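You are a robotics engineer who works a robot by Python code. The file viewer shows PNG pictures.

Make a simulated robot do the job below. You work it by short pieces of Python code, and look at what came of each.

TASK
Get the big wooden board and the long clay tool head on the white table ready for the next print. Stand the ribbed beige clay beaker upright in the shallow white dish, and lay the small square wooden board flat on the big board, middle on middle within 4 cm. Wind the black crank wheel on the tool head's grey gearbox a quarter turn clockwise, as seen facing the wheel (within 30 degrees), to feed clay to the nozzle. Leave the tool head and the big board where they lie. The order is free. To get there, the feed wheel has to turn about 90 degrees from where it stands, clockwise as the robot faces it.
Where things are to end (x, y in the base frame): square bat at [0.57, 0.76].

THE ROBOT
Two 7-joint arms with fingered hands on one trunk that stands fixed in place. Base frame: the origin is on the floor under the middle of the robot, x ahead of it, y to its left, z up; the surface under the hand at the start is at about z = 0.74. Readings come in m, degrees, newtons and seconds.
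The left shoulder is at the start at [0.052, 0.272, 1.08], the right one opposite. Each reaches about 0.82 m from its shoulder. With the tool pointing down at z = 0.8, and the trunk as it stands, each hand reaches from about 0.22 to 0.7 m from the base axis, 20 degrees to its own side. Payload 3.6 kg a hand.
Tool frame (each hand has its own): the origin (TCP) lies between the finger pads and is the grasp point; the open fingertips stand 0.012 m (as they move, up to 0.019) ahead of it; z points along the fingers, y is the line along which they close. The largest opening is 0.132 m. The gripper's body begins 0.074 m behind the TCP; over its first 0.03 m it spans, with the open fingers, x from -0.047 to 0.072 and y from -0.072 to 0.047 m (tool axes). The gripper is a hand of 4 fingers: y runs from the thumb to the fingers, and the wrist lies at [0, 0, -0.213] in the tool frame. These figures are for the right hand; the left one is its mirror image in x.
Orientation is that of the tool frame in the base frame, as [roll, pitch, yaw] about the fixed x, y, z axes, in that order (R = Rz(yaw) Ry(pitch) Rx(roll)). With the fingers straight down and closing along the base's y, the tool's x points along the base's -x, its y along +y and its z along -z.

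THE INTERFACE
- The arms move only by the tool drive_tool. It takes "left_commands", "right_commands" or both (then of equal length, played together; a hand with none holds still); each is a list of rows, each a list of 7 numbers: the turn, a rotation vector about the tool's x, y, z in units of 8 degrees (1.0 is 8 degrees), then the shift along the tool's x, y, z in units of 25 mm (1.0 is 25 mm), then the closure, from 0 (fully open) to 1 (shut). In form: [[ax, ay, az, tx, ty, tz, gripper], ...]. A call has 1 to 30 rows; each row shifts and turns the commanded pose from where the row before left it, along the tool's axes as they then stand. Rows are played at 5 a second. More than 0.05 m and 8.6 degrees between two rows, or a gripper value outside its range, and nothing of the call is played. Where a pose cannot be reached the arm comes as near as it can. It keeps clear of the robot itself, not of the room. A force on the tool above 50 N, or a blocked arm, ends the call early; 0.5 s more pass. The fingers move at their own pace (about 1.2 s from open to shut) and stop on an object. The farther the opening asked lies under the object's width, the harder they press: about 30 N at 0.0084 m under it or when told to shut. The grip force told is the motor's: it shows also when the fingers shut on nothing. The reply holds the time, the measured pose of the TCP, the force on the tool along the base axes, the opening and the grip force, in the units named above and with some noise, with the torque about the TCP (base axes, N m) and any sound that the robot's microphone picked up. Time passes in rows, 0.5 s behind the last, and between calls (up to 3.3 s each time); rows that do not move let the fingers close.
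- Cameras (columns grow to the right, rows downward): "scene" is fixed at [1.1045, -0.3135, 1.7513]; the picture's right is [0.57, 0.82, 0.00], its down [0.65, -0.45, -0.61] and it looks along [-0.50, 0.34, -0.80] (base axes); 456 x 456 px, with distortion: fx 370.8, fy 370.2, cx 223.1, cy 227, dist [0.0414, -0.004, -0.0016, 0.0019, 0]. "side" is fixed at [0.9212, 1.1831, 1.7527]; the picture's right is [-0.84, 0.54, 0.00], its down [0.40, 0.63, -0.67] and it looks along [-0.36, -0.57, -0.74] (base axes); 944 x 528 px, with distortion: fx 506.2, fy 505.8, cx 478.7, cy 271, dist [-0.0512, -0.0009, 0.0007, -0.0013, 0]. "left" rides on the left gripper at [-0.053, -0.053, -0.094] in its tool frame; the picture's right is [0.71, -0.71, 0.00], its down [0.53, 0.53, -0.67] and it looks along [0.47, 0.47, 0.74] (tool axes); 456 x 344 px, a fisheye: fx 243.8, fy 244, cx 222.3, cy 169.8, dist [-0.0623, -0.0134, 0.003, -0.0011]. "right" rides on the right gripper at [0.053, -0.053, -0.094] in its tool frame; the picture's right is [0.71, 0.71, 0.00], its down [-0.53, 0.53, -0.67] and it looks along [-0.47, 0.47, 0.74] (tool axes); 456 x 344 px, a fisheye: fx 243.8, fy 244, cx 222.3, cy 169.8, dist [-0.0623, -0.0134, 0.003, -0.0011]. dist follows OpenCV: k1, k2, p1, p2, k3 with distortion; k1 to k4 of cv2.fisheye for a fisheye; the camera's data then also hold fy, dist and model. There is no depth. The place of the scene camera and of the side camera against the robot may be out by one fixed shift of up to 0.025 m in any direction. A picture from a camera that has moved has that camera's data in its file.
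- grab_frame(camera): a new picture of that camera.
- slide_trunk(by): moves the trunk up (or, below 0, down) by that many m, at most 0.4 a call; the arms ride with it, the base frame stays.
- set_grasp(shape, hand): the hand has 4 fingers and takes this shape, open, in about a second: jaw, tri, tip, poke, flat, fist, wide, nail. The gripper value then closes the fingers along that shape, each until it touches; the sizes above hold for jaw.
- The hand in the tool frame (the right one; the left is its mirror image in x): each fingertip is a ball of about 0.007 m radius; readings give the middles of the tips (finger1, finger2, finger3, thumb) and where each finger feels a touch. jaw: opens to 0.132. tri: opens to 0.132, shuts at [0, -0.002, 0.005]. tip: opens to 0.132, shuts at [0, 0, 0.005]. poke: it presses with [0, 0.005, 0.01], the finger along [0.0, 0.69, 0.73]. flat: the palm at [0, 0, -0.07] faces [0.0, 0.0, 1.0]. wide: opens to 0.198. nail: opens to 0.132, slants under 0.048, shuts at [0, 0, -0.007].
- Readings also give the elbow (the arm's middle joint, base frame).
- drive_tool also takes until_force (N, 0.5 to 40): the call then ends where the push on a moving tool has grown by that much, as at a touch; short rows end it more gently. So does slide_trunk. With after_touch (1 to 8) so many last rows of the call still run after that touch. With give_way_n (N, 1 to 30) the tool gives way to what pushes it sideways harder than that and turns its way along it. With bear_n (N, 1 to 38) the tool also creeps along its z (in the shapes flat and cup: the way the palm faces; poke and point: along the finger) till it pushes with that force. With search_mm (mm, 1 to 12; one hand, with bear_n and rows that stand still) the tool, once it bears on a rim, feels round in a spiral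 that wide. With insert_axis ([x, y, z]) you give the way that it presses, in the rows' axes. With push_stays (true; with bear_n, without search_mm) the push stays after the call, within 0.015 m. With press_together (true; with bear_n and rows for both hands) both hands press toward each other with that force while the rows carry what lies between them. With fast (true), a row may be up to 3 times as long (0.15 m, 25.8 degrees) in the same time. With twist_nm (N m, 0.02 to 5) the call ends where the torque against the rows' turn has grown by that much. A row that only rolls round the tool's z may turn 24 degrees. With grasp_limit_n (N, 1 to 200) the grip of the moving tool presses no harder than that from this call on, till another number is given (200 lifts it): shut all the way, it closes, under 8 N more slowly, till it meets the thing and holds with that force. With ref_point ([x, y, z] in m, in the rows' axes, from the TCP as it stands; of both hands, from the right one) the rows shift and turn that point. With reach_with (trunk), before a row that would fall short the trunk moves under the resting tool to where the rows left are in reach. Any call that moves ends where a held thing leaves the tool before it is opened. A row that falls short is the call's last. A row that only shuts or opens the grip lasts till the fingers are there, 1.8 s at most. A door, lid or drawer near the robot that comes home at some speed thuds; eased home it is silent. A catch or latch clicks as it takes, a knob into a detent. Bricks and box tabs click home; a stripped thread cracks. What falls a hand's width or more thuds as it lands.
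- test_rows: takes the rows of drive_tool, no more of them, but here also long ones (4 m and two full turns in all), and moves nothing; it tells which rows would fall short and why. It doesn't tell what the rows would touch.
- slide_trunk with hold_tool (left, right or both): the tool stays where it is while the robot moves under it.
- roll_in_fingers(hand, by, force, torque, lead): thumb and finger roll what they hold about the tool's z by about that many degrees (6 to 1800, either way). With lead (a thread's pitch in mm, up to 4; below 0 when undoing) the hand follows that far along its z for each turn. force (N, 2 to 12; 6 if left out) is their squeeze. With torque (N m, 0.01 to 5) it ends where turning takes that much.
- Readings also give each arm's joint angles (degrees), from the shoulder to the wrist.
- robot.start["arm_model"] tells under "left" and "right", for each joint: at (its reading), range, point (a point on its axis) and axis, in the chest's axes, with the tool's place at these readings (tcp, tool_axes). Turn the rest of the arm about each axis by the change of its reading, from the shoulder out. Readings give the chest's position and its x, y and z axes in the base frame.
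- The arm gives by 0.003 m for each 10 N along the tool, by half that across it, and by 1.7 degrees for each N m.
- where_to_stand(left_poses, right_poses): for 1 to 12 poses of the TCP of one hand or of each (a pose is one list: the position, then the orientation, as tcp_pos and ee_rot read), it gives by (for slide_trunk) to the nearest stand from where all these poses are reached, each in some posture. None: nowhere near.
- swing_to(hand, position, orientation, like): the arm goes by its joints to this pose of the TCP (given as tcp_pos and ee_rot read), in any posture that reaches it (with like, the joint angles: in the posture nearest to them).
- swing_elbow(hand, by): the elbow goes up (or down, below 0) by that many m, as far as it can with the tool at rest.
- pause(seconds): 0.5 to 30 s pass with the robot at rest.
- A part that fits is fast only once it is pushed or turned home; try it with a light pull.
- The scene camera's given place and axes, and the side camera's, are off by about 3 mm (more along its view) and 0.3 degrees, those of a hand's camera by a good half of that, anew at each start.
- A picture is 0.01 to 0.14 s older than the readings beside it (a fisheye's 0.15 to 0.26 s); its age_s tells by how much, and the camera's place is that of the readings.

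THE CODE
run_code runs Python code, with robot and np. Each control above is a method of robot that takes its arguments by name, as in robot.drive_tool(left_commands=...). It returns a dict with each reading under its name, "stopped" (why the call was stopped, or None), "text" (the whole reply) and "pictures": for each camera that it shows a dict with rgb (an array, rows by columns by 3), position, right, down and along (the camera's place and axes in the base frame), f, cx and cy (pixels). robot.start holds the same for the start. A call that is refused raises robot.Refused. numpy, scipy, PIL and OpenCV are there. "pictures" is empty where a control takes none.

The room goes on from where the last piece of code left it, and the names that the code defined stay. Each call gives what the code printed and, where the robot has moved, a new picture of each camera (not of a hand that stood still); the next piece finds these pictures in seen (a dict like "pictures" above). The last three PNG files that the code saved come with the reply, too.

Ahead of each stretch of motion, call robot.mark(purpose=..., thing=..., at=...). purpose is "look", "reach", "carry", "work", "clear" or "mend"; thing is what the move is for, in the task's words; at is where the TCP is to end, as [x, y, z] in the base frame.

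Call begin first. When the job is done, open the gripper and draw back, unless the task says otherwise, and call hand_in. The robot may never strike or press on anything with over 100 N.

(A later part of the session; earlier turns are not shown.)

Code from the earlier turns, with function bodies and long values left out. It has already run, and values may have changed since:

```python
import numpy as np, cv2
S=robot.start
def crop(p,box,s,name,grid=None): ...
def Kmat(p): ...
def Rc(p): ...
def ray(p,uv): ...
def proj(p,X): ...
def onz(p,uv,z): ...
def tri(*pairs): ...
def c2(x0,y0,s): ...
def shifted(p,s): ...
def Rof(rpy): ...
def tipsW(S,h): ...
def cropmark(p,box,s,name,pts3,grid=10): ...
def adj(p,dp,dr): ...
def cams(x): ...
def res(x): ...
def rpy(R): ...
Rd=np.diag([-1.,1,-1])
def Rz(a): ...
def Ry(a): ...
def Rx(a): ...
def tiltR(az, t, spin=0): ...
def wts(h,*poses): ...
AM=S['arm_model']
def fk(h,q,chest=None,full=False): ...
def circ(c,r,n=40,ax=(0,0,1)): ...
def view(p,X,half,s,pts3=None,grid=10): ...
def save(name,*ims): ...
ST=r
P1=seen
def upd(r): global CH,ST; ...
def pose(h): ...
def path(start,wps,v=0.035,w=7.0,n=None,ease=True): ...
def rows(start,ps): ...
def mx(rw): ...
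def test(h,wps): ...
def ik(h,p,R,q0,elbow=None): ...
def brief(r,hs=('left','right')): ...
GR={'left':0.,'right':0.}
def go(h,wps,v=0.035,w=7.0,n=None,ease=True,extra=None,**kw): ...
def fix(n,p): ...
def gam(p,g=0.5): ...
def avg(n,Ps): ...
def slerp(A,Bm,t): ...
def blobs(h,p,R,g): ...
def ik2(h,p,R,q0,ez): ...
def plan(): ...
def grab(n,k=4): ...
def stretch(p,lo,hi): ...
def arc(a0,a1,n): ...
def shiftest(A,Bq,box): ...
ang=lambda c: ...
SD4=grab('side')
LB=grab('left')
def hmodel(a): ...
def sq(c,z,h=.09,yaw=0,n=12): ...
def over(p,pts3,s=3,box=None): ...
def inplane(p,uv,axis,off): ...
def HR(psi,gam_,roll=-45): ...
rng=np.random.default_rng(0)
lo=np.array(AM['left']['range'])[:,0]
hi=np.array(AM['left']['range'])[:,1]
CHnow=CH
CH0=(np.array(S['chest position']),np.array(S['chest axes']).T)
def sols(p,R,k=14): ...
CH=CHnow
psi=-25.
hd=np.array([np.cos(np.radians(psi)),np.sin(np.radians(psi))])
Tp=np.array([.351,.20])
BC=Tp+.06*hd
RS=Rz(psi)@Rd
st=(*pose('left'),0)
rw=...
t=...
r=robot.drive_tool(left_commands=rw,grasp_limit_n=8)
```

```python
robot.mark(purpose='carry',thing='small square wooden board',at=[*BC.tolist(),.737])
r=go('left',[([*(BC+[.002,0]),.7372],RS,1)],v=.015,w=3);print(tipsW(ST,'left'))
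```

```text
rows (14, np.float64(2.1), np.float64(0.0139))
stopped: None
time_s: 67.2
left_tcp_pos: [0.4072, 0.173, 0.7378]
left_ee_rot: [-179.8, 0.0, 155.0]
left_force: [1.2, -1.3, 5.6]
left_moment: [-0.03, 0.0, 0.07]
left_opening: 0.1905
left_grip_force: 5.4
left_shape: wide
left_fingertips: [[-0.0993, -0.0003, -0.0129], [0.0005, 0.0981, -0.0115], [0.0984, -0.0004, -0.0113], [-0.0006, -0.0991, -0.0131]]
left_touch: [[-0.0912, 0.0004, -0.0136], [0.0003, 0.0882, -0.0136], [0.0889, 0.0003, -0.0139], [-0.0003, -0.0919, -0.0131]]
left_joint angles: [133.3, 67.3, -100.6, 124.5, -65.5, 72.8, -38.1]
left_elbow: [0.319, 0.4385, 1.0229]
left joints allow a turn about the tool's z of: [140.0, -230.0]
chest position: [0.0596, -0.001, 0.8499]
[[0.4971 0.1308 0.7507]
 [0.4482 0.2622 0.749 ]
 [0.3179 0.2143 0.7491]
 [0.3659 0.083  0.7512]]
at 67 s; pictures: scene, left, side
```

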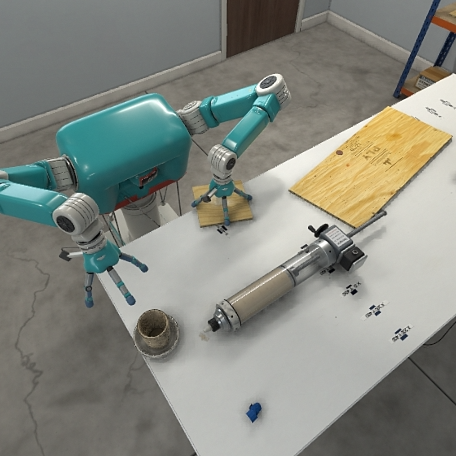

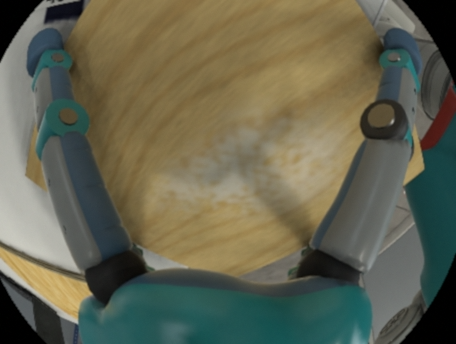

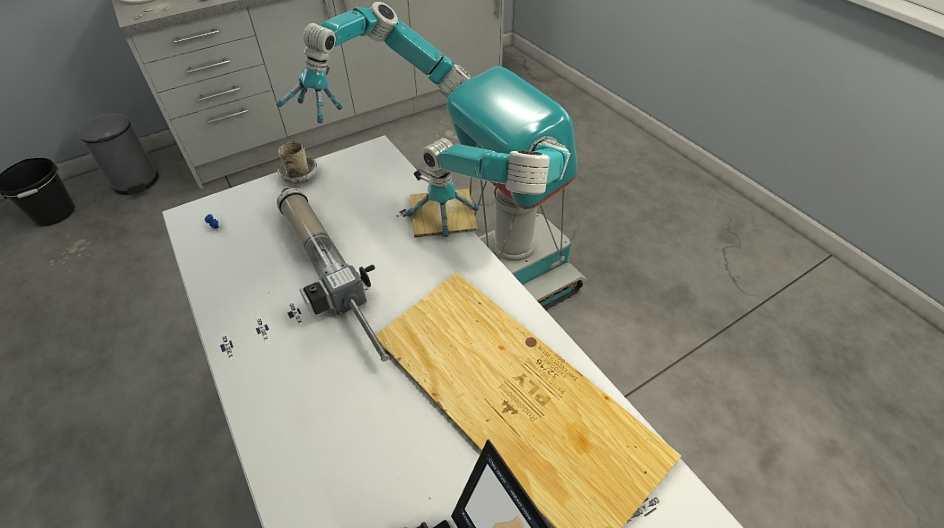

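```python
P20=seen;S20=ST
robot.mark(purpose='clear',thing='small square wooden board',at=[.407,.173,.96])
rw=[[0,0,0,0,0,0,0.],[0,0,0,0,0,-.3,0.],[0,0,0,0,0,-.6,0.]]
r=robot.drive_tool(left_commands=rw);GR['left']=0;brief(r,('left',))
assert r['stopped'] is None and 'left_touch' not in r['text']
r=robot.slide_trunk(by=0.2);brief(r)
```

```text
stopped: None
time_s: 71.7
left_tcp_pos: [0.4078, 0.1762, 0.7579]
left_ee_rot: [-179.7, 0.0, 155.0]
left_force: [-0.7, -0.8, 0.8]
left_moment: [-0.02, 0.02, -0.01]
left_opening: 0.1959
left_grip_force: 0.1
left_shape: wide
left_fingertips: [[-0.1021, 0.0002, -0.0148], [0.0005, 0.1047, -0.018], [0.1013, -0.0005, -0.0155], [0.0003, -0.1044, -0.0182]]
left_joint angles: [134.8, 68.5, -98.9, 123.5, -62.9, 75.7, -39.5]
left_elbow: [0.3101, 0.4452, 1.0304]
left joints allow a turn about the tool's z of: [140.0, -230.0]
chest position: [0.0598, -0.0008, 0.8499]
stopped: None
time_s: 74.6
left_tcp_pos: [0.4078, 0.1747, 0.9572]
left_ee_rot: [-179.7, -0.2, 155.0]
left_force: [0.9, 0.1, -0.2]
left_moment: [-0.02, 0.0, 0.02]
left_opening: 0.1965
left_grip_force: 0.0
left_shape: wide
left_fingertips: [[-0.1021, 0.0002, -0.0148], [0.0005, 0.1047, -0.018], [0.1013, -0.0005, -0.0155], [-0.0006, -0.1051, -0.0184]]
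left_joint angles: [96.1, 59.6, -67.0, 113.5, -73.8, 94.7, -38.9]
left_elbow: [0.3082, 0.4488, 1.1372]
right_tcp_pos: [0.6096, -0.2752, 1.1294]
right_ee_rot: [-180.0, 22.2, -176.0]
right_force: [0.8, 0.1, 0.6]
right_moment: [0.01, 0.03, -0.01]
right_opening: 0.132
right_grip_force: 0.0
right_shape: tip
right_fingertips: [[0.0956, -0.0005, -0.0094], [0.0, 0.0729, 0.0054], [-0.096, 0.0005, -0.0086], [0.0, -0.0731, 0.0046]]
right_joint angles: [121.0, 58.4, -89.0, 65.4, -73.9, 86.7, 118.6]
right_elbow: [0.2872, -0.4116, 1.2359]
chest position: [0.0182, -0.0009, 1.0466]
at 75 s; pictures: scene, right, left, side
```

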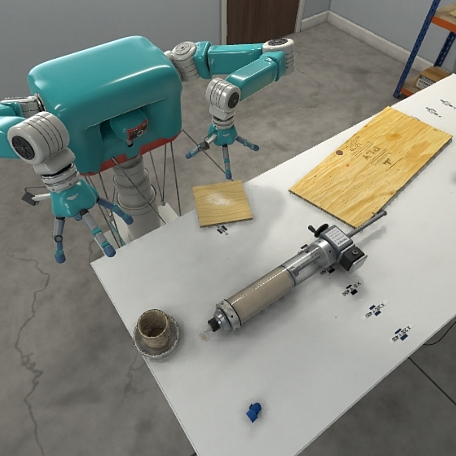

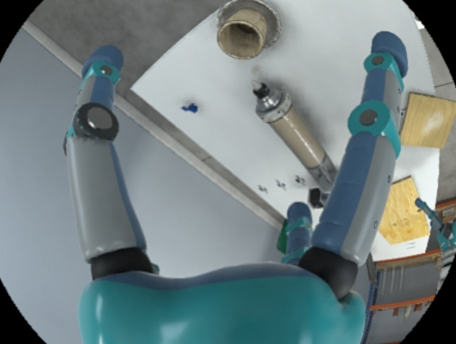

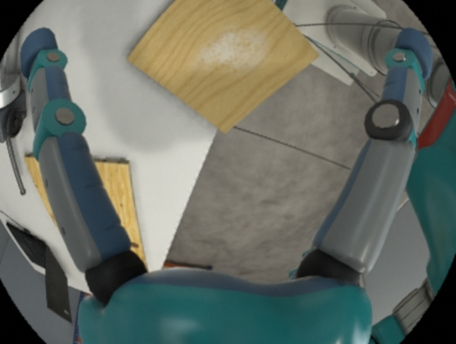

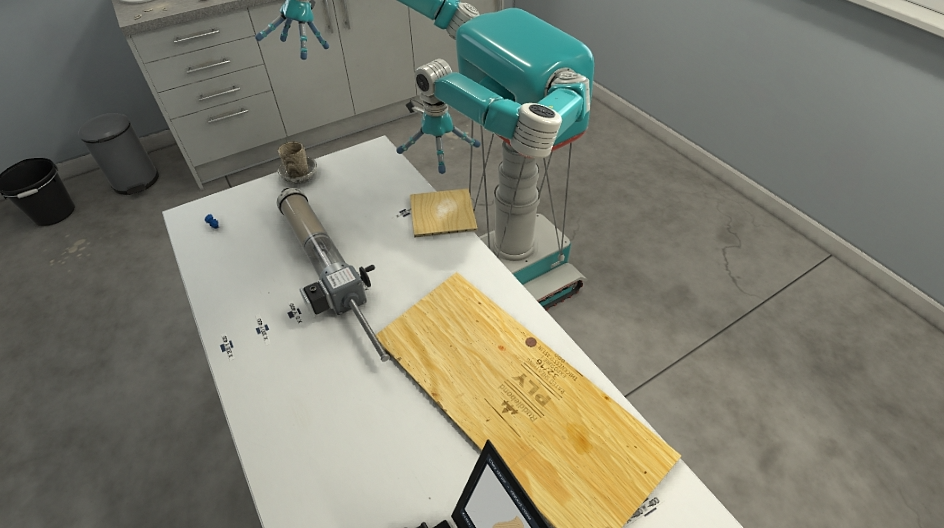

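```python
P21=seen;S21=ST
LB2=grab('left');SC5=grab('scene');SD5=grab('side')
BCm=np.array([.4075,.1725])
m=sq(BCm,.7515,yaw=-25)
save('a.png',over(LB2,m,5,(110,0,340,150)))
save('b.png',over(SC5,m,8,(180,168,268,240)),over(SD5,m,8,(398,178,490,250)))
RP=HR(-25,0);zt=RP[:,2]
TCPg=np.array([*(BCm-.06*hd),.7457])-zt*.005;preP=TCPg-zt*.06+[0,0,.004];print(TCPg,preP)
pl,Rl=pose('left')
app=path((pl,Rl,0),[(np.array([.345,.215,.85]),slerp(Rl,RP,.5),.35),(preP+[0,0,.025],slerp(Rl,RP,.92),.6),(preP,RP,.62)],v=.03,w=6.5)
print(len(app))
hb=np.array([np.cos(np.radians(10)),np.sin(np.radians(10)),0]);TG=np.array([.571,.761,.7535])
rest=[(TCPg,RP,.6),(TCPg+[0,0,.08],RP,1),(np.array([.44,.5,.85]),HR(-5,5),1),(TG-.065*hb+[0,0,.07],HR(10,15),1),(TG-.065*hb+[0,0,.045],HR(10,15),1),(TG-.05*hb+[0,0,.035],HR(10,45),1),(TG-.10*hb+[0,0,.035],HR(10,45),1),(TG-.13*hb+[0,0,.13],HR(10,45),1)]
print(robot.test_rows(left_commands=rows((pl,Rl),app+rest))['text'])
q=np.array(ST['left_joint angles'])
for p_,R_,g_ in app+rest:
    q,e,el=ik('left',p_,R_,q);print(p_,np.round(q),round(e,2),el)
```

```text
[0.3486 0.2    0.7457] [0.2942 0.2253 0.7497]
18
left hand would fall short: row 7, 8, 9, 10, 11, 12, 13, 14, 15, 16, 17, 18, 19, 20, 21 (row 7: joint 4 at its end (1 is at the shoulder); short by 0.014 m and 6.0 degrees; another posture of the arm reaches the last pose; with reach_with the robot looks for a place from which the rows are in reach)
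left fingertips at the last pose, as now bent (base frame): [[0.471, 0.817, 0.946], [0.368, 0.8, 0.845], [0.396, 0.657, 0.844], [0.495, 0.672, 0.951]]
[0.405  0.1771 0.9522] [ 95.  61. -67. 116. -75.  93. -38.] 0.0 [0.306  0.4549 1.1352]
[0.3991 0.1821 0.9415] [ 92.  65. -66. 121. -78.  88. -35.] 0.0 [0.2933 0.4733 1.1291]
[0.3913 0.1884 0.9276] [ 88.  70. -65. 128. -83.  81. -32.] 0.0 [0.2742 0.4959 1.1212]
[0.3835 0.1943 0.9139] [ 84.  75. -64. 134. -88.  75. -28.] 0.0 [0.2531 0.5164 1.1139]
[0.3757 0.1997 0.9005] [ 79.  79. -64. 140. -95.  68. -24.] 0.0 [0.2305 0.5343 1.1073]
[0.368  0.2046 0.8874] [  44.   64.  -25.  144. -106.   89.  -27.] 0.08 [0.2176 0.5315 0.9653]
[0.3603 0.2088 0.8747] [  28.   32.   -2.  144. -119.  115.  -44.] 12.69 [0.1962 0.4329 0.8183]
[0.3526 0.2123 0.8622] [  20.   36.   -0.  144. -118.  104.  -47.] 25.02 [0.1554 0.4553 0.8115]
[0.345 0.215 0.85 ] [  10.   43.   -0.  144. -117.   85.  -50.] 34.23 [0.1007 0.4932 0.8234]
[0.3365 0.2173 0.8387] [  -2.   48.   -0.  144. -117.   66.  -56.] 39.68 [0.0389 0.5134 0.8357]
[0.3268 0.2194 0.8285] [ -14.   45.   -0.  144. -119.   51.  -65.] 40.48 [-0.0236  0.5026  0.8328]
[0.317  0.2214 0.8188] [ -24.   36.   -0.  144. -120.   43.  -76.] 35.94 [-0.0824  0.4595  0.8167]
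[0.3078 0.2231 0.8089] [ -31.   24.   -0.  144. -118.   40.  -89.] 26.56 [-0.1286  0.401   0.8063]
[0.3004 0.2243 0.7981] [ -37.   14.   -0.  144. -115.   39. -100.] 13.35 [-0.1585  0.3441  0.8058]
[0.2955 0.2251 0.786 ] [ -41.   12.   -3.  143. -112.   33. -106.] 0.0 [-0.1761  0.3292  0.8166]
[0.2942 0.2253 0.7716] [ -43.    9.   -4.  137.  -94.   30. -126.] 0.0 [-0.1821  0.3072  0.8183]
[0.2942 0.2253 0.757 ] [ -43.    2.   -2.  131.  -82.   34. -141.] 0.0 [-0.179   0.2729  0.8142]
[0.2942 0.2253 0.7497] [ -43.   -1.   -1.  128.  -77.   37. -146.] 0.0 [-0.1757  0.2585  0.8123]
[0.3486 0.2    0.7457] [ -33.   -2.   -4.  125.  -89.   32. -137.] 0.0 [-0.13    0.2569  0.7801]
[0.3486 0.2    0.8257] [ -33.   -9.   -1.  140. -112.   42. -113.] 0.0 [-0.1218  0.22    0.7813]
[0.44 0.5  0.85] [  -9.   19.   36.  119. -109.   43.  -84.] 0.0 [-0.0116  0.3988  0.7601]
[0.507  0.7497 0.8235] [  13.   44.   42.   67. -103.   43.  -96.] 0.0 [0.1054 0.5075 0.8392]
[0.507  0.7497 0.7985] [  13.   42.   42.   63. -101.   43. -102.] 0.0 [0.1097 0.5007 0.8333]
[0.5218 0.7523 0.7885] [  25.   56.   26.   53. -122.   62.  -76.] 0.0 [0.1564 0.5376 0.9057]
[0.4725 0.7436 0.7885] [  12.   54.   32.   68. -121.   65.  -71.] 0.0 [0.1016 0.5414 0.8823]
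[0.443  0.7384 0.8835] [   7.   61.   39.   79. -117.   76.  -63.] 0.0 [0.0788 0.5623 0.9129]
at 75 s; pictures: scene, side, a.png, b.png
```

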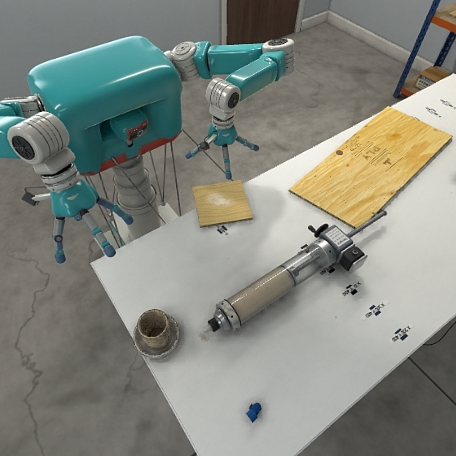

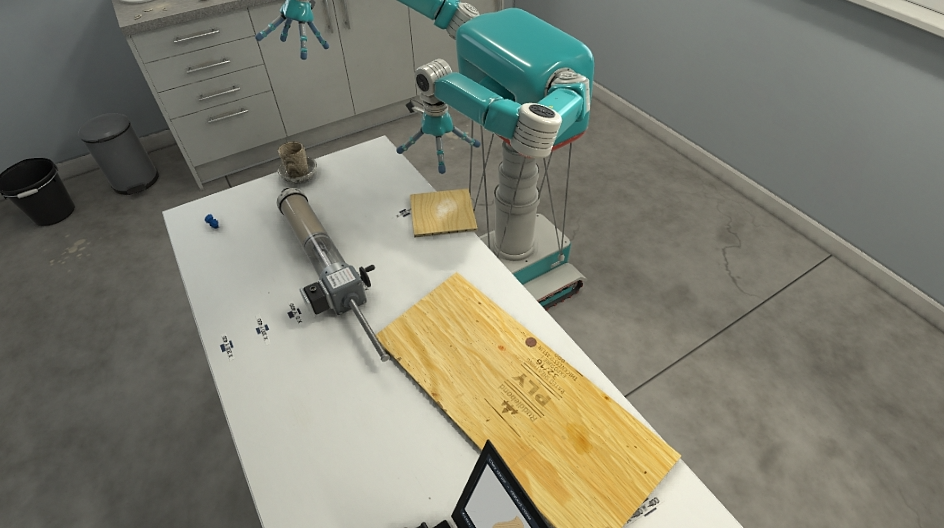

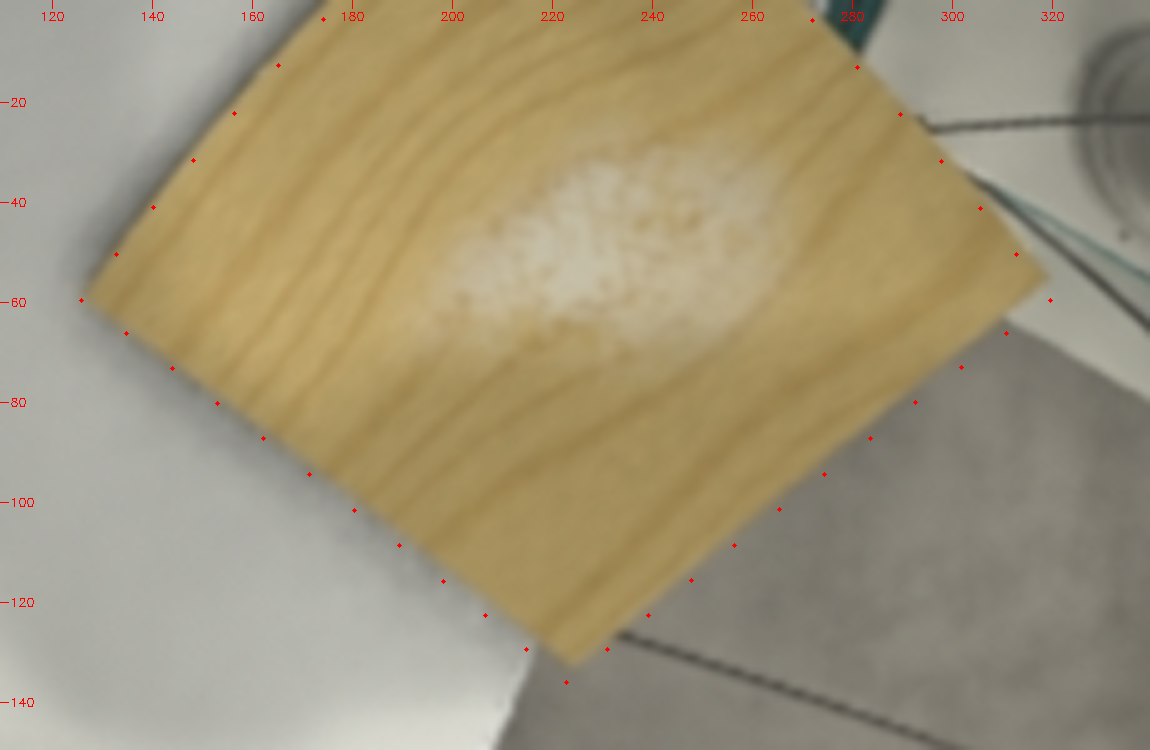

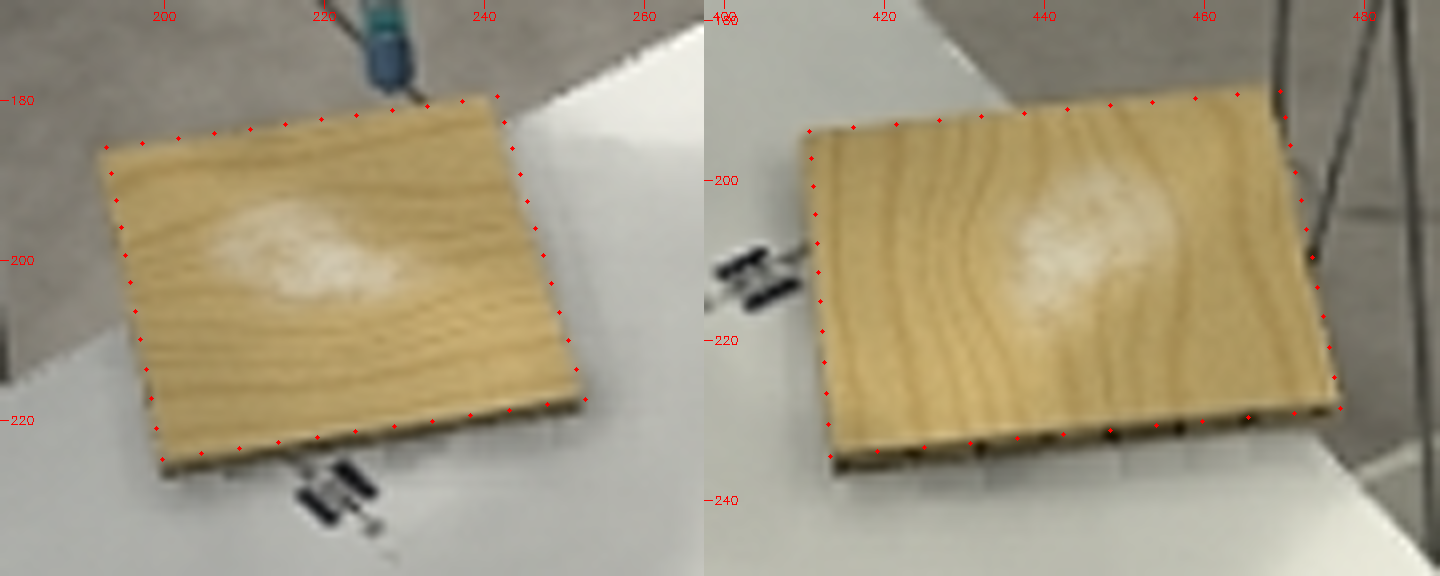

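```python
BCm=np.array([.409,.170]);psi=-25.5;hd=np.array([np.cos(np.radians(psi)),np.sin(np.radians(psi))])
RP=HR(psi,0);zt=RP[:,2]
TCPg=np.array([*(BCm-.063*hd),.7457])-zt*.005;preP=TCPg-zt*.052+[0,0,.002];print(TCPg,preP)
app=path((pl,Rl,0),[(np.array([.425,.28,.865]),HR(-38,47,-12),.4),(np.array([.345,.285,.795]),HR(-36,12,-36),.6),(preP,RP,.62)],v=.03,w=6.8)
print(mx(rows((pl,Rl),app)))
rest=[(TCPg,RP,.6),(TCPg+[0,.01,.04],RP,1),(np.array([.37,.33,.82]),HR(-20,0),1),(np.array([.44,.55,.84]),HR(-5,5),1),(TG-.065*hb+[0,0,.07],HR(10,15),1),(TG-.065*hb+[0,0,.045],HR(10,15),1),(TG-.05*hb+[0,0,.035],HR(10,45),1),(TG-.10*hb+[0,0,.035],HR(10,45),1),(TG-.13*hb+[0,0,.13],HR(10,45),1)]
print(robot.test_rows(left_commands=rows((pl,Rl),app+rest))['text'])
def boxdist(P,c,half,yaw):
    L=(P-c)@Rz(yaw);return np.linalg.norm(np.maximum(np.abs(L)-half,0),axis=1)
def clear(A_):
    a1,r1=blobs('left',*A_)
    return [round(float((boxdist(a1,*b)-r1).min()),3) for b in[(np.array([*BCm,.7457]),np.array([.09,.09,.006]),psi),(np.array([.775,.5,.64]),np.array([.4,1,.1]),0),(np.array([.571,.761,.747]),np.array([.138,.337,.007]),9.6)]]
q=np.array(ST['left_joint angles'])
for A_ in app+rest:
    q,e,el=ik('left',A_[0],A_[1],q);print(A_[0],np.round(q),round(e,1),np.round(el,2),clear(A_))
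```

```text
[0.3476 0.1993 0.7457] [0.3007 0.2217 0.7477]
(18, np.float64(6.6), np.float64(0.031))
left hand would fall short: row 27 (row 27: joint 3, 5 at its end (1 is at the shoulder); short by 0.062 m and 0.0 degrees; another posture of the arm reaches the last pose; with reach_with the robot looks for a place from which the rows are in reach)
left fingertips at the last pose, as now bent (base frame): [[0.471, 0.817, 0.946], [0.367, 0.8, 0.845], [0.395, 0.657, 0.843], [0.495, 0.673, 0.95]]
[0.4104 0.183  0.9517] [ 94.  62. -67. 116. -76.  93. -40.] 0.0 [0.3  0.46 1.13] [0.188, 0.202, 0.248]
[0.4151 0.2004 0.9402] [ 91.  67. -66. 120. -80.  87. -42.] 0.0 [0.28 0.48 1.13] [0.171, 0.184, 0.229]
[0.4196 0.2225 0.9252] [ 86.  75. -65. 125. -84.  80. -45.] 0.0 [0.25 0.51 1.12] [0.15, 0.162, 0.205]
[0.4225 0.2423 0.9108] [ 80.  82. -64. 129. -89.  70. -48.] 0.0 [0.22 0.54 1.11] [0.13, 0.141, 0.183]
[0.4241 0.2589 0.8968] [ 74.  88. -64. 133. -94.  60. -50.] 0.0 [0.19 0.56 1.11] [0.111, 0.123, 0.164]
[0.4248 0.2714 0.8835] [  68.   94.  -65.  135. -100.   48.  -51.] 0.0 [0.16 0.57 1.11] [0.095, 0.106, 0.148]
[0.425  0.2786 0.8707] [  62.   97.  -66.  137. -109.   37.  -49.] 0.0 [0.14 0.58 1.11] [0.08, 0.091, 0.137]
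[0.424  0.2808 0.8586] [  56.   99.  -66.  138. -120.   27.  -41.] 0.0 [0.13 0.58 1.11] [0.067, 0.078, 0.128]
[0.4174 0.282  0.8478] [  45.  100.  -62.  138. -137.   20.  -26.] 0.0 [0.11 0.58 1.1 ] [0.055, 0.067, 0.122]
[0.406  0.2831 0.8376] [  23.   98.  -45.  139. -158.   16.   -8.] 0.0 [0.09 0.59 1.08] [0.045, 0.057, 0.122]
[0.3915 0.2839 0.8277] [  -3.   90.  -22.  138. -164.   14.   -8.] 0.0 [0.06 0.59 1.03] [0.036, 0.048, 0.127]
[0.3753 0.2845 0.8176] [ -16.   80.  -13.  138. -164.   11.  -15.] 0.0 [0.01 0.59 0.99] [0.027, 0.043, 0.135]
[0.3592 0.2849 0.8068] [ -23.   71.  -10.  137. -164.    6.  -21.] 0.0 [-0.03  0.57  0.95] [0.023, 0.04, 0.146]
[0.3447 0.285  0.7947] [ -28.   63.  -10.  134. -164.   -0.  -26.] 0.0 [-0.06  0.55  0.92] [0.022, 0.031, 0.157]
[0.331  0.2752 0.7809] [ -31.   53.  -12.  133. -164.   -3.  -32.] 0.0 [-0.09  0.52  0.89] [0.018, 0.029, 0.174]
[0.3168 0.2522 0.7656] [ -33.   43.  -16.  132. -164.   -6.  -40.] 0.0 [-0.12  0.48  0.86] [0.019, 0.039, 0.201]
[0.3059 0.2313 0.7535] [ -34.   36.  -20.  129. -164.   -9.  -46.] 0.0 [-0.14  0.44  0.84] [0.022, 0.05, 0.224]
[0.3007 0.2217 0.7477] [ -35.   33.  -22.  128. -164.  -11.  -48.] 0.0 [-0.14  0.43  0.83] [0.024, 0.056, 0.235]
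[0.3476 0.1993 0.7457] [ -26.   28.  -23.  125. -164.   -4.  -49.] 0.0 [-0.1   0.41  0.8 ] [0.009, 0.008, 0.219]
[0.3476 0.2093 0.7857] [ -27.   29.  -19.  133. -163.    2.  -47.] 0.0 [-0.11  0.42  0.8 ] [0.009, 0.039, 0.218]
[0.37 0.33 0.82] [ -30.   43.   -2.  132. -152.   -2.  -37.] 0.0 [-0.11  0.48  0.85] [0.054, 0.052, 0.143]
[0.44 0.55 0.84] [ -26.   62.   13.  108. -140.   -6.  -22.] 0.0 [-0.05  0.56  0.92] [0.235, 0.061, 0.075]
[0.507  0.7497 0.8235] [   3.   82.  -21.   66. -144.  -14.    6.] 0.0 [0.07 0.59 0.99] [0.397, 0.057, 0.044]
[0.507  0.7497 0.7985] [   5.   79.  -23.   63. -145.  -16.    5.] 0.0 [0.08 0.58 0.97] [0.39, 0.032, 0.019]
[0.5218 0.7523 0.7885] [ 22.  76. -16.  53. -84.  41. -70.] 0.1 [0.13 0.57 0.98] [0.422, 0.036, 0.022]
[0.4725 0.7436 0.7885] [  3.  82.  -9.  67. -79.  34. -64.] 0.0 [0.07 0.59 1.  ] [0.406, 0.036, 0.022]
[0.443  0.7384 0.8835] [-18.  90.  18.  77. -80.  42. -57.] 0.0 [0.03 0.59 1.05] [0.429, 0.131, 0.117]
at 75 s; pictures: scene, side
```

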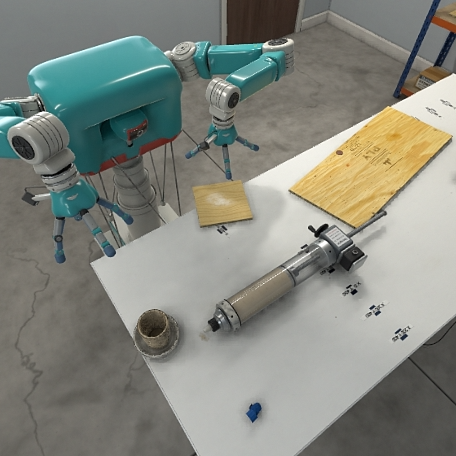

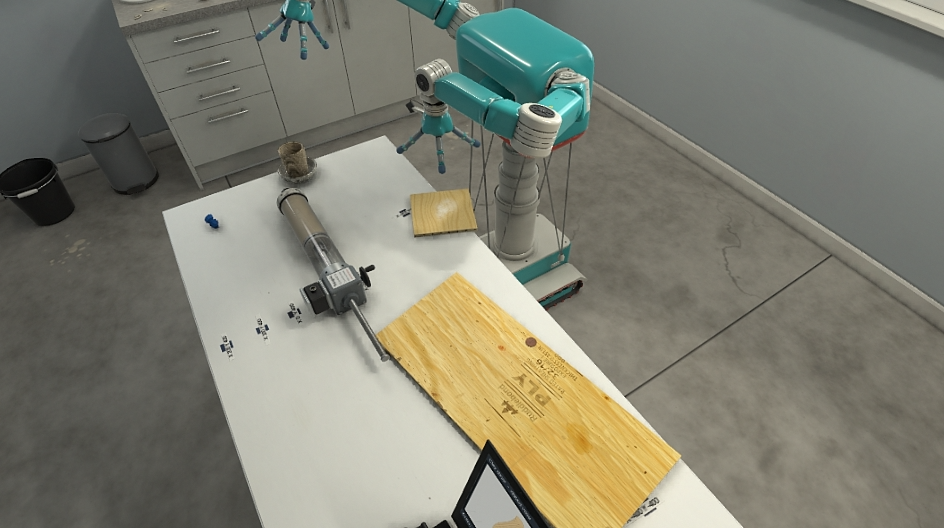

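```python
robot.mark(purpose='reach',thing='small square wooden board',at=TCPg.tolist())
r=robot.set_grasp(shape='jaw',hand='left');upd(r);GR['left']=0
r=go('left',[(np.array([.425,.28,.865]),HR(-38,47,-12),.4),(np.array([.345,.285,.795]),HR(-36,12,-36),.6),(preP,RP,.62)],v=.03,w=6.8)
print(tipsW(ST,'left'))
```

```text
rows (18, np.float64(6.6), np.float64(0.031))
stopped: None
time_s: 80.0
left_tcp_pos: [0.3004, 0.2223, 0.7468]
left_ee_rot: [-89.8, 45.4, -115.4]
left_force: [-0.5, -0.1, -0.9]
left_moment: [0.01, 0.01, 0.0]
left_opening: 0.0513
left_grip_force: 0.1
left_shape: jaw
left_fingertips: [[-0.032, 0.0004, 0.0053], [0.0, 0.0319, 0.0048], [0.0315, 0.0004, 0.0055], [0.0003, -0.0325, 0.0051]]
left_joint angles: [-34.3, 33.6, -23.1, 127.4, -158.3, -12.4, -53.9]
left_elbow: [-0.1372, 0.4331, 0.8384]
left joints allow a turn about the tool's z of: [120.0, -270.0]
chest position: [0.0168, -0.0, 1.0502]
[[0.3149 0.2406 0.7693]
 [0.3146 0.2407 0.7244]
 [0.296  0.2002 0.7241]
 [0.2949 0.1991 0.7694]]
at 80 s; pictures: scene, left, side
```

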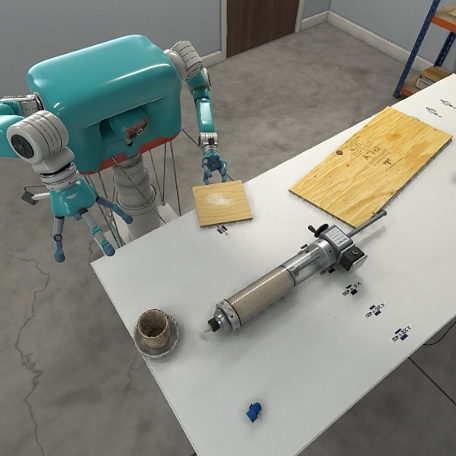

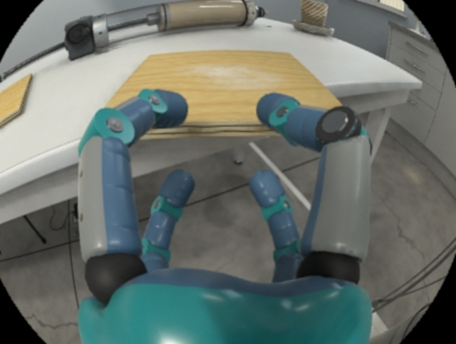

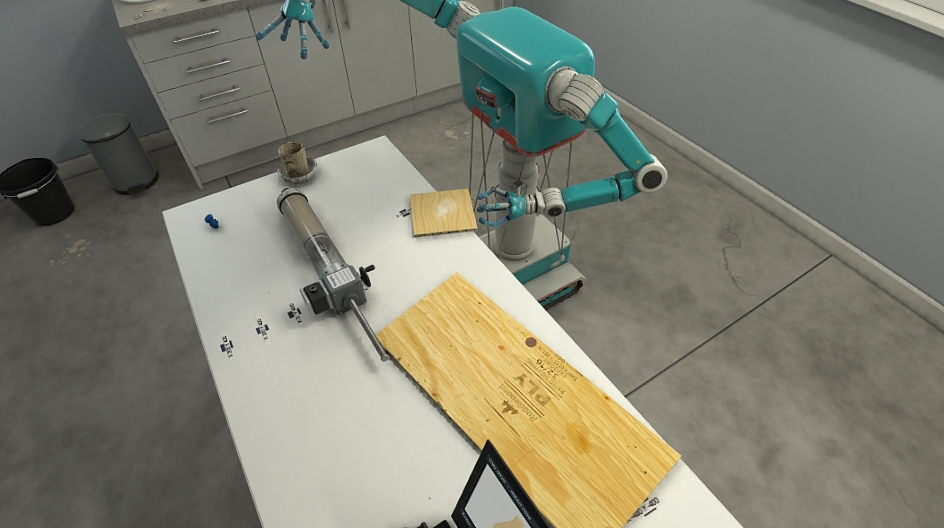

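```python
P22=seen;S22=ST
LB3=grab('left')
te=np.array([[.375,y,z] for y in np.arange(-.1,.5,.02) for z in(.74,.715)])
m=np.vstack([sq(BCm,.7515,yaw=psi),sq(BCm,.74,yaw=psi),te])
save('a.png',over(LB3,m,4,(20,20,440,220)))
pl,Rl=pose('left')
car=path((TCPg,RP,1),[(TCPg+[0,.005,.035],RP,1),(np.array([.365,.30,.815]),HR(-20,0),1),(np.array([.44,.55,.84]),HR(-5,3),1),(TG-.065*hb+[0,0,.085],HR(10,10),1)],v=.045)
rest=[(TCPg,RP,.6)]+car+[(TG-.065*hb+[0,0,.045],HR(10,15),1),(TG-.057*hb+[0,0,.035],HR(10,30),1),(TG-.05*hb+[0,0,.035],HR(10,45),1),(TG-.10*hb+[0,0,.035],HR(10,45),1),(TG-.12*hb+[0,0,.08],HR(10,45),1),(TG-.13*hb+[0,0,.13],HR(10,45),1)]
print(len(rest),robot.test_rows(left_commands=rows((pl,Rl),rest))['text'])
```

```text
23 every row is in reach
left fingertips at the last pose, as now bent (base frame): [[0.46, 0.765, 0.893], [0.428, 0.759, 0.861], [0.436, 0.715, 0.862], [0.467, 0.72, 0.893]]
at 80 s; pictures: scene, side, a.png
```

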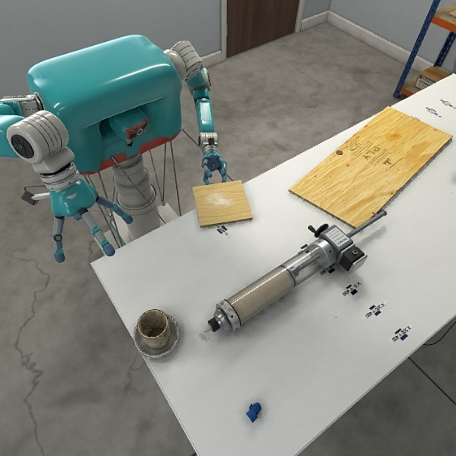

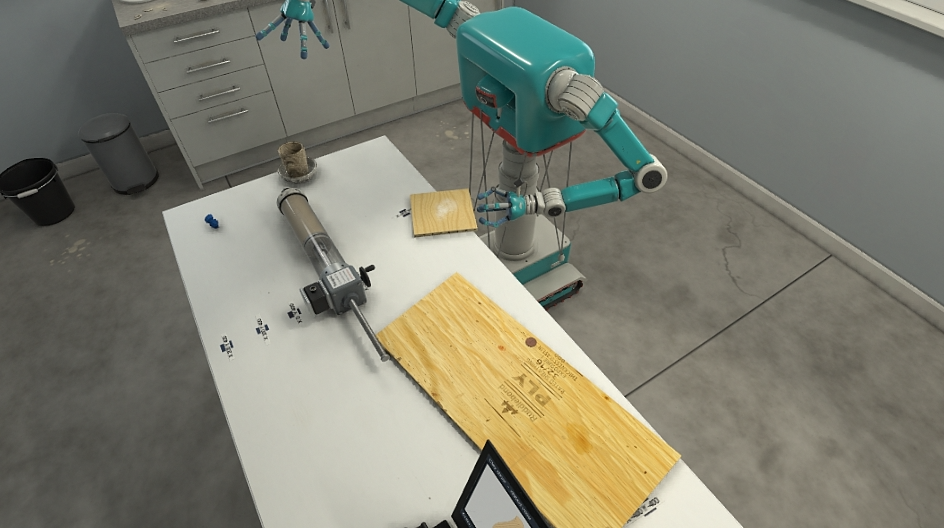

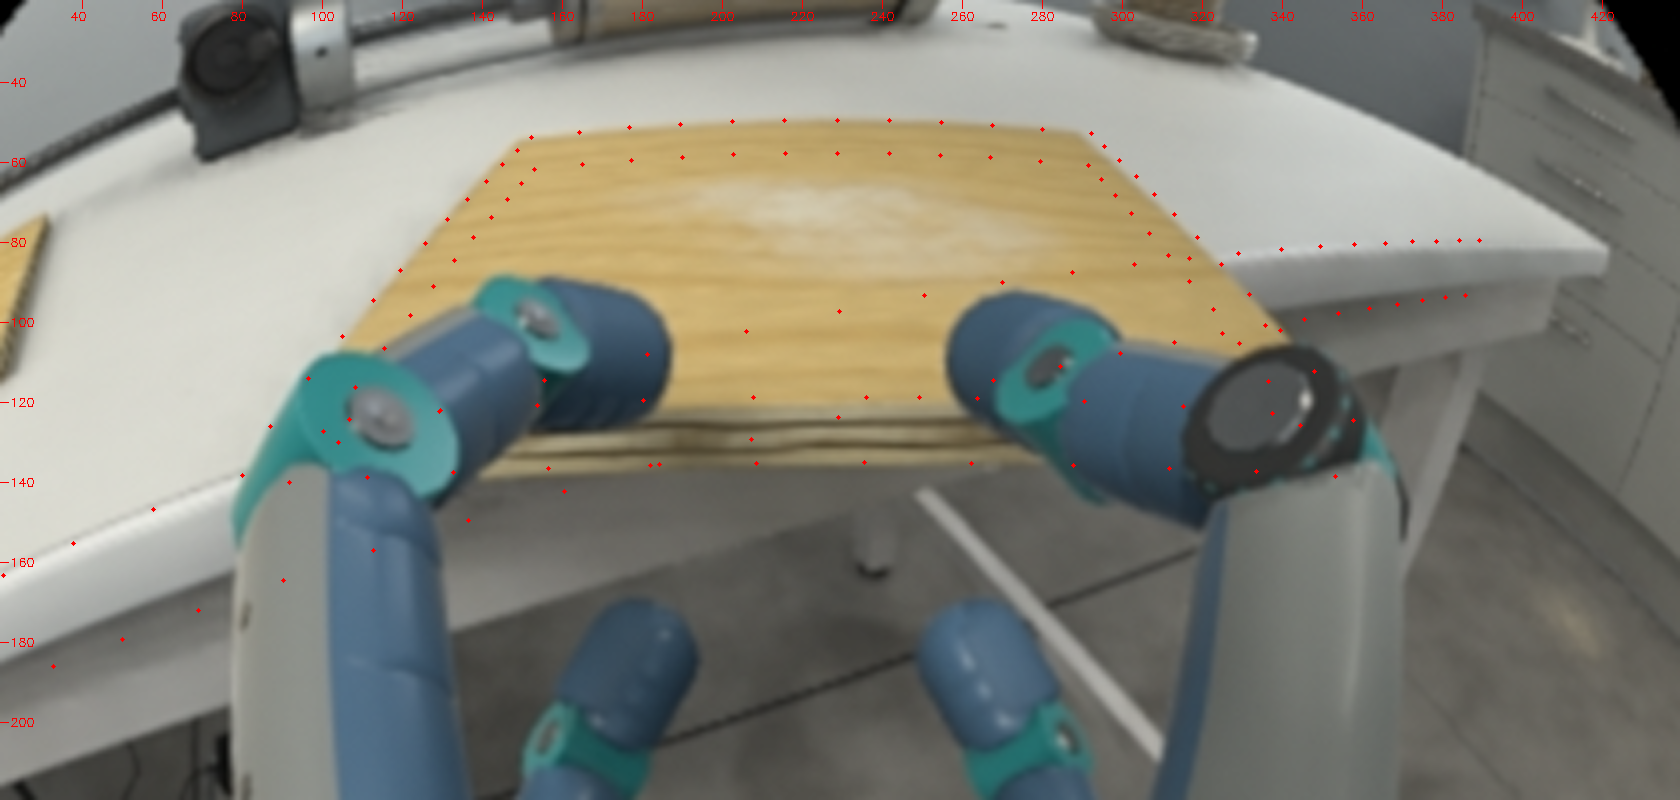

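```python
BCm=np.array([.4095,.171])
TCPg=np.array([*(BCm-.061*hd),.7452])-zt*.005;print(TCPg)
r=go('left',[(TCPg,RP,.7)],v=.014,extra=[[0,0,0,0,0,0,1.]]*2,grasp_limit_n=40);print(tipsW(ST,'left'))
```

```text
[0.3499 0.1994 0.7452]
rows (8, np.float64(0.1), np.float64(0.013))
stopped: None
time_s: 83.1
left_tcp_pos: [0.3504, 0.1987, 0.7458]
left_ee_rot: [-90.1, 44.9, -115.5]
left_force: [-0.9, -0.7, -0.6]
left_mean force: [0.53, 0.07, 0.14]
left_moment: [0.06, -0.01, 0.05]
left_opening: 0.0189
left_grip_force: 21.2
left_shape: jaw
left_fingertips: [[-0.0153, 0.0003, 0.0052], [-0.0003, 0.0123, 0.0057], [0.0124, -0.0004, 0.004], [0.0002, -0.0149, 0.0038]]
left_touch: [[-0.0129, 0.0031, 0.007], [-0.0031, 0.0099, 0.0062], [0.01, -0.0032, 0.0072], [0.0023, -0.0115, 0.0034]]
left_joint angles: [-25.1, 28.6, -23.9, 124.5, -146.5, -4.9, -65.5]
left_elbow: [-0.0963, 0.4168, 0.7946]
left joints allow a turn about the tool's z of: [120.0, -280.0]
chest position: [0.0167, -0.0004, 1.049]
[[0.3599 0.2064 0.7564]
 [0.3594 0.2043 0.7373]
 [0.3501 0.1888 0.7373]
 [0.3493 0.1874 0.7562]]
at 83 s; pictures: scene, left, side
```

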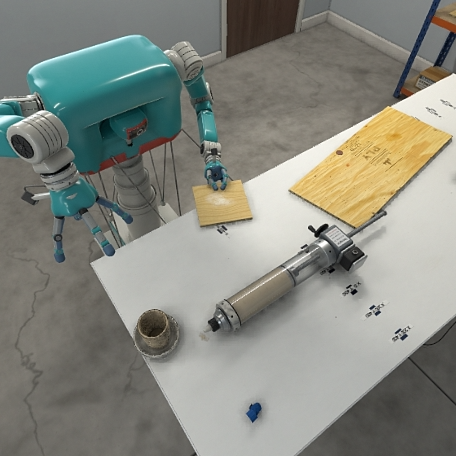

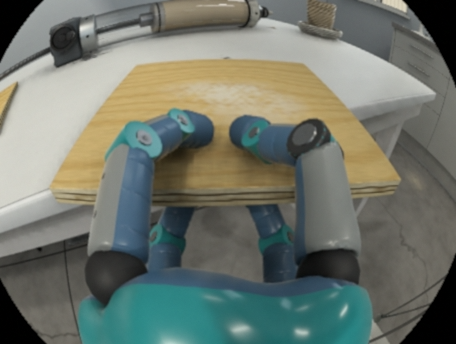

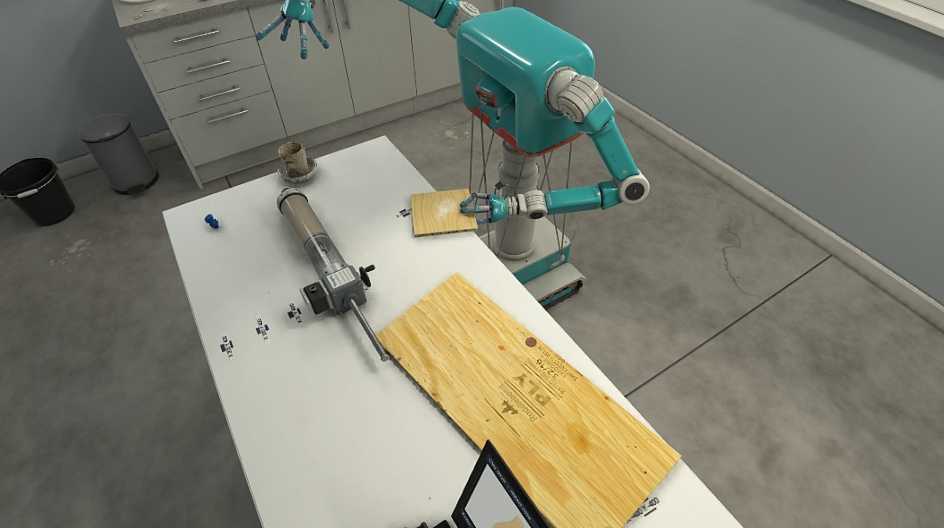

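```python
P23=seen;S23=ST
robot.mark(purpose='carry',thing='small square wooden board',at=(TG-.065*hb+[0,0,.045]).tolist())
p0,R0=pose('left')
r=go('left',[(p0+[0,0,.022],R0,1),(p0+[.008,.008,.047],R0,1)],v=.011,extra=[[0,0,0,0,0,0,1.]]*2);print(tipsW(ST,'left'))
```

```text
rows (9, np.float64(0.0), np.float64(0.0096))
stopped: None
time_s: 85.0
left_tcp_pos: [0.3589, 0.2085, 0.7906]
left_ee_rot: [-90.2, 44.9, -115.8]
left_force: [0.5, -0.3, -2.7]
left_mean force: [0.08, -0.22, -1.89]
left_moment: [0.06, 0.11, -0.02]
left_opening: 0.0189
left_grip_force: 29.9
left_shape: jaw
left_fingertips: [[-0.0153, 0.0003, 0.0052], [-0.0003, 0.0123, 0.0057], [0.0124, -0.0004, 0.004], [0.0001, -0.0139, 0.0033]]
left_touch: [[-0.0127, 0.0024, 0.0089], [-0.0025, 0.0098, 0.0083], [0.0101, -0.0036, 0.0079], [0.0017, -0.0107, 0.0027]]
left_joint angles: [-25.8, 27.0, -18.0, 132.9, -144.7, 5.2, -65.0]
left_elbow: [-0.1014, 0.4078, 0.7962]
left joints allow a turn about the tool's z of: [120.0, -180.0]
chest position: [0.0168, -0.0004, 1.049]
[[0.3684 0.2162 0.8012]
 [0.3679 0.2141 0.7821]
 [0.3586 0.1986 0.7821]
 [0.3576 0.1982 0.8004]]
at 85 s; pictures: scene, left, side
```

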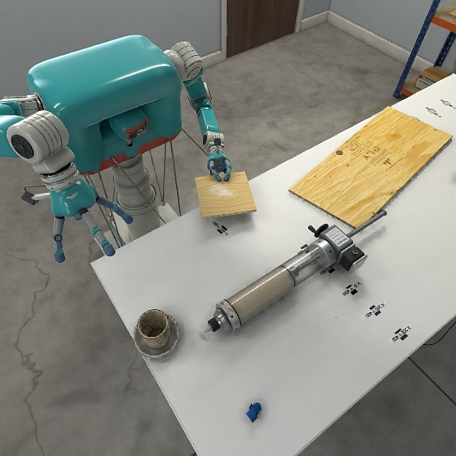

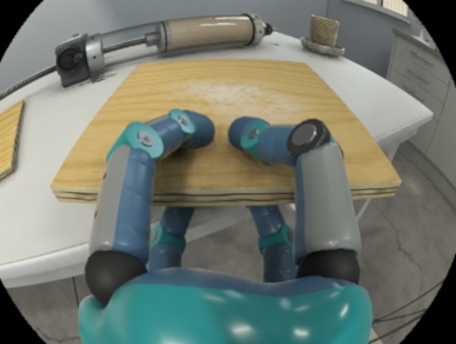

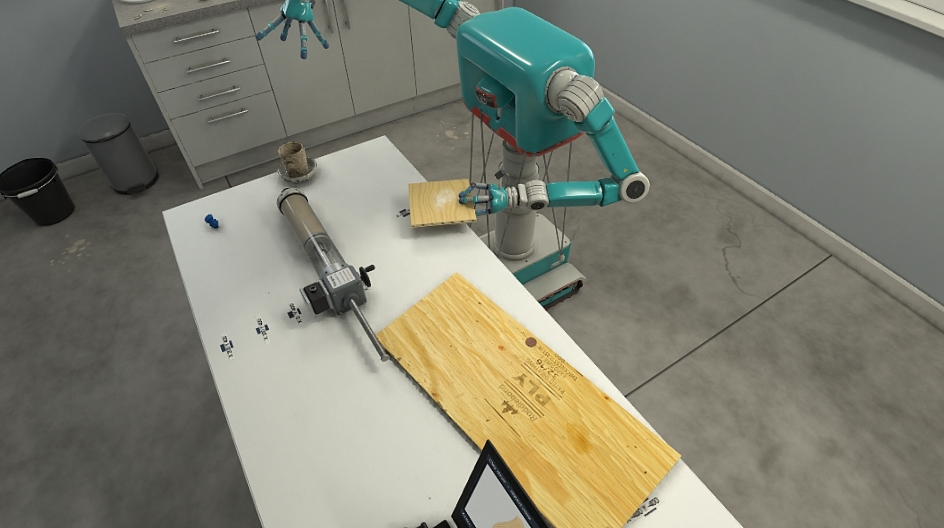

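```python
P24=seen;S24=ST
TG=np.array([.571,.761,.754]);RQ=HR(10,14)
TC=TG-.0601*hb+[0,0,.0426]
p0,R0=pose('left')
wps=[(np.array([.385,.31,.818]),HR(-19,0),1),(np.array([.45,.56,.835]),HR(-3,4),1),(TC+[-.004,-.015,.03],HR(9.5,13),1),(TC+[0,0,.016],RQ,1)]
st=(p0,R0,1);ps=path(st,wps,v=.03)
low=[]
for p_,R_,g_ in ps:
    far=p_+R_[:,2]*.156;low.append((round(far[2]-.005,3),*clear((p_,R_,.85))[1:]))
print(np.array(low).min(0))
t=robot.test_rows(left_commands=rows(st,ps+[(TC,RQ,1),(TG-.05*hb+[0,0,.035],HR(10,45),1),(TG-.10*hb+[0,0,.035],HR(10,45),1)]))['text'];print(t);assert t.startswith('every')
r=go('left',wps,v=.03,extra=[[0,0,0,0,0,0,1.]])
```

```text
[0.77  0.032 0.029]
every row is in reach
left fingertips at the last pose, as now bent (base frame): [[0.48, 0.756, 0.792], [0.467, 0.751, 0.779], [0.469, 0.734, 0.78], [0.482, 0.735, 0.793]]
rows (23, np.float64(2.4), np.float64(0.03))
stopped: None
time_s: 90.1
left_tcp_pos: [0.5105, 0.7503, 0.8111]
left_ee_rot: [-109.6, 43.2, -93.6]
left_force: [1.1, -0.1, -2.4]
left_moment: [-0.04, 0.14, 0.04]
left_opening: 0.0187
left_grip_force: 29.9
left_shape: jaw
left_fingertips: [[-0.0138, -0.0006, 0.005], [0.0001, 0.0122, 0.0037], [0.0124, -0.0004, 0.004], [0.0001, -0.0139, 0.0033]]
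left_touch: [[-0.0124, 0.0023, 0.0091], [-0.0036, 0.0095, 0.0083], [0.0089, -0.0036, 0.008], [0.0018, -0.0111, 0.0035]]
left_joint angles: [9.7, 83.6, -34.0, 64.1, -123.8, -18.8, -8.5]
left_elbow: [0.0837, 0.5924, 1.0043]
left joints allow a turn about the tool's z of: [190.0, -190.0]
chest position: [0.0171, -0.0001, 1.0489]
at 90 s; pictures: scene, left, side
```

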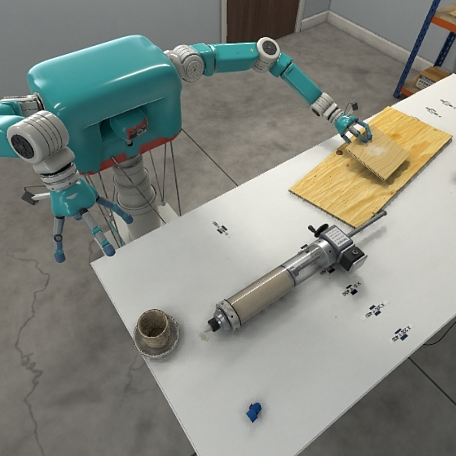

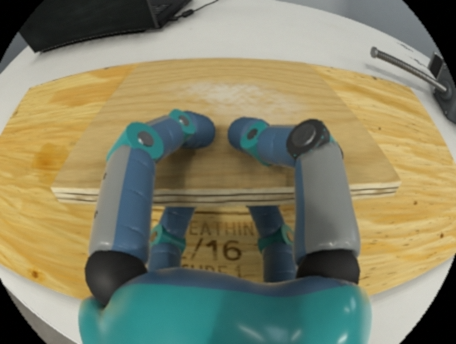

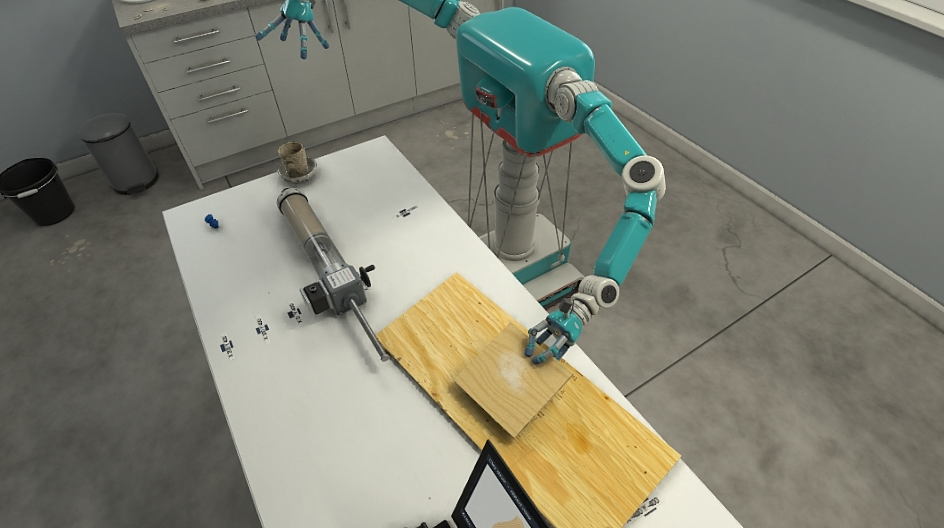

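```python
P25=seen;S25=ST
r=go('left',[(TC+[.001,0,-.002],RQ,1)],n=5,ease=False,until_force=1.5,extra=[[0,0,0,0,0,0,1.]]*2);print(tipsW(ST,'left'))
```

```text
rows (7, np.float64(0.0), np.float64(0.0033))
stopped: None
time_s: 92.0
left_tcp_pos: [0.5127, 0.751, 0.7952]
left_ee_rot: [-109.0, 43.2, -93.4]
left_force: [0.2, 0.0, -0.6]
left_mean force: [0.23, 0.26, -1.83]
left_moment: [-0.02, 0.11, 0.02]
left_opening: 0.0188
left_grip_force: 29.8
left_shape: jaw
left_fingertips: [[-0.0138, -0.0006, 0.005], [0.0001, 0.0122, 0.0037], [0.0124, -0.0004, 0.004], [0.0001, -0.0139, 0.0033]]
left_touch: [[-0.0126, 0.002, 0.0089], [-0.0028, 0.01, 0.0075], [0.0098, -0.0032, 0.0088], [0.0023, -0.0109, 0.0031]]
left_joint angles: [11.7, 80.9, -35.8, 61.0, -125.3, -20.4, -8.4]
left_elbow: [0.0892, 0.5859, 0.9881]
left joints allow a turn about the tool's z of: [190.0, -190.0]
chest position: [0.0171, -0.0002, 1.0488]
[[0.5183 0.7615 0.8039]
 [0.5127 0.7597 0.7858]
 [0.5161 0.7424 0.786 ]
 [0.5198 0.7422 0.8039]]
at 92 s; pictures: scene, left, side
```

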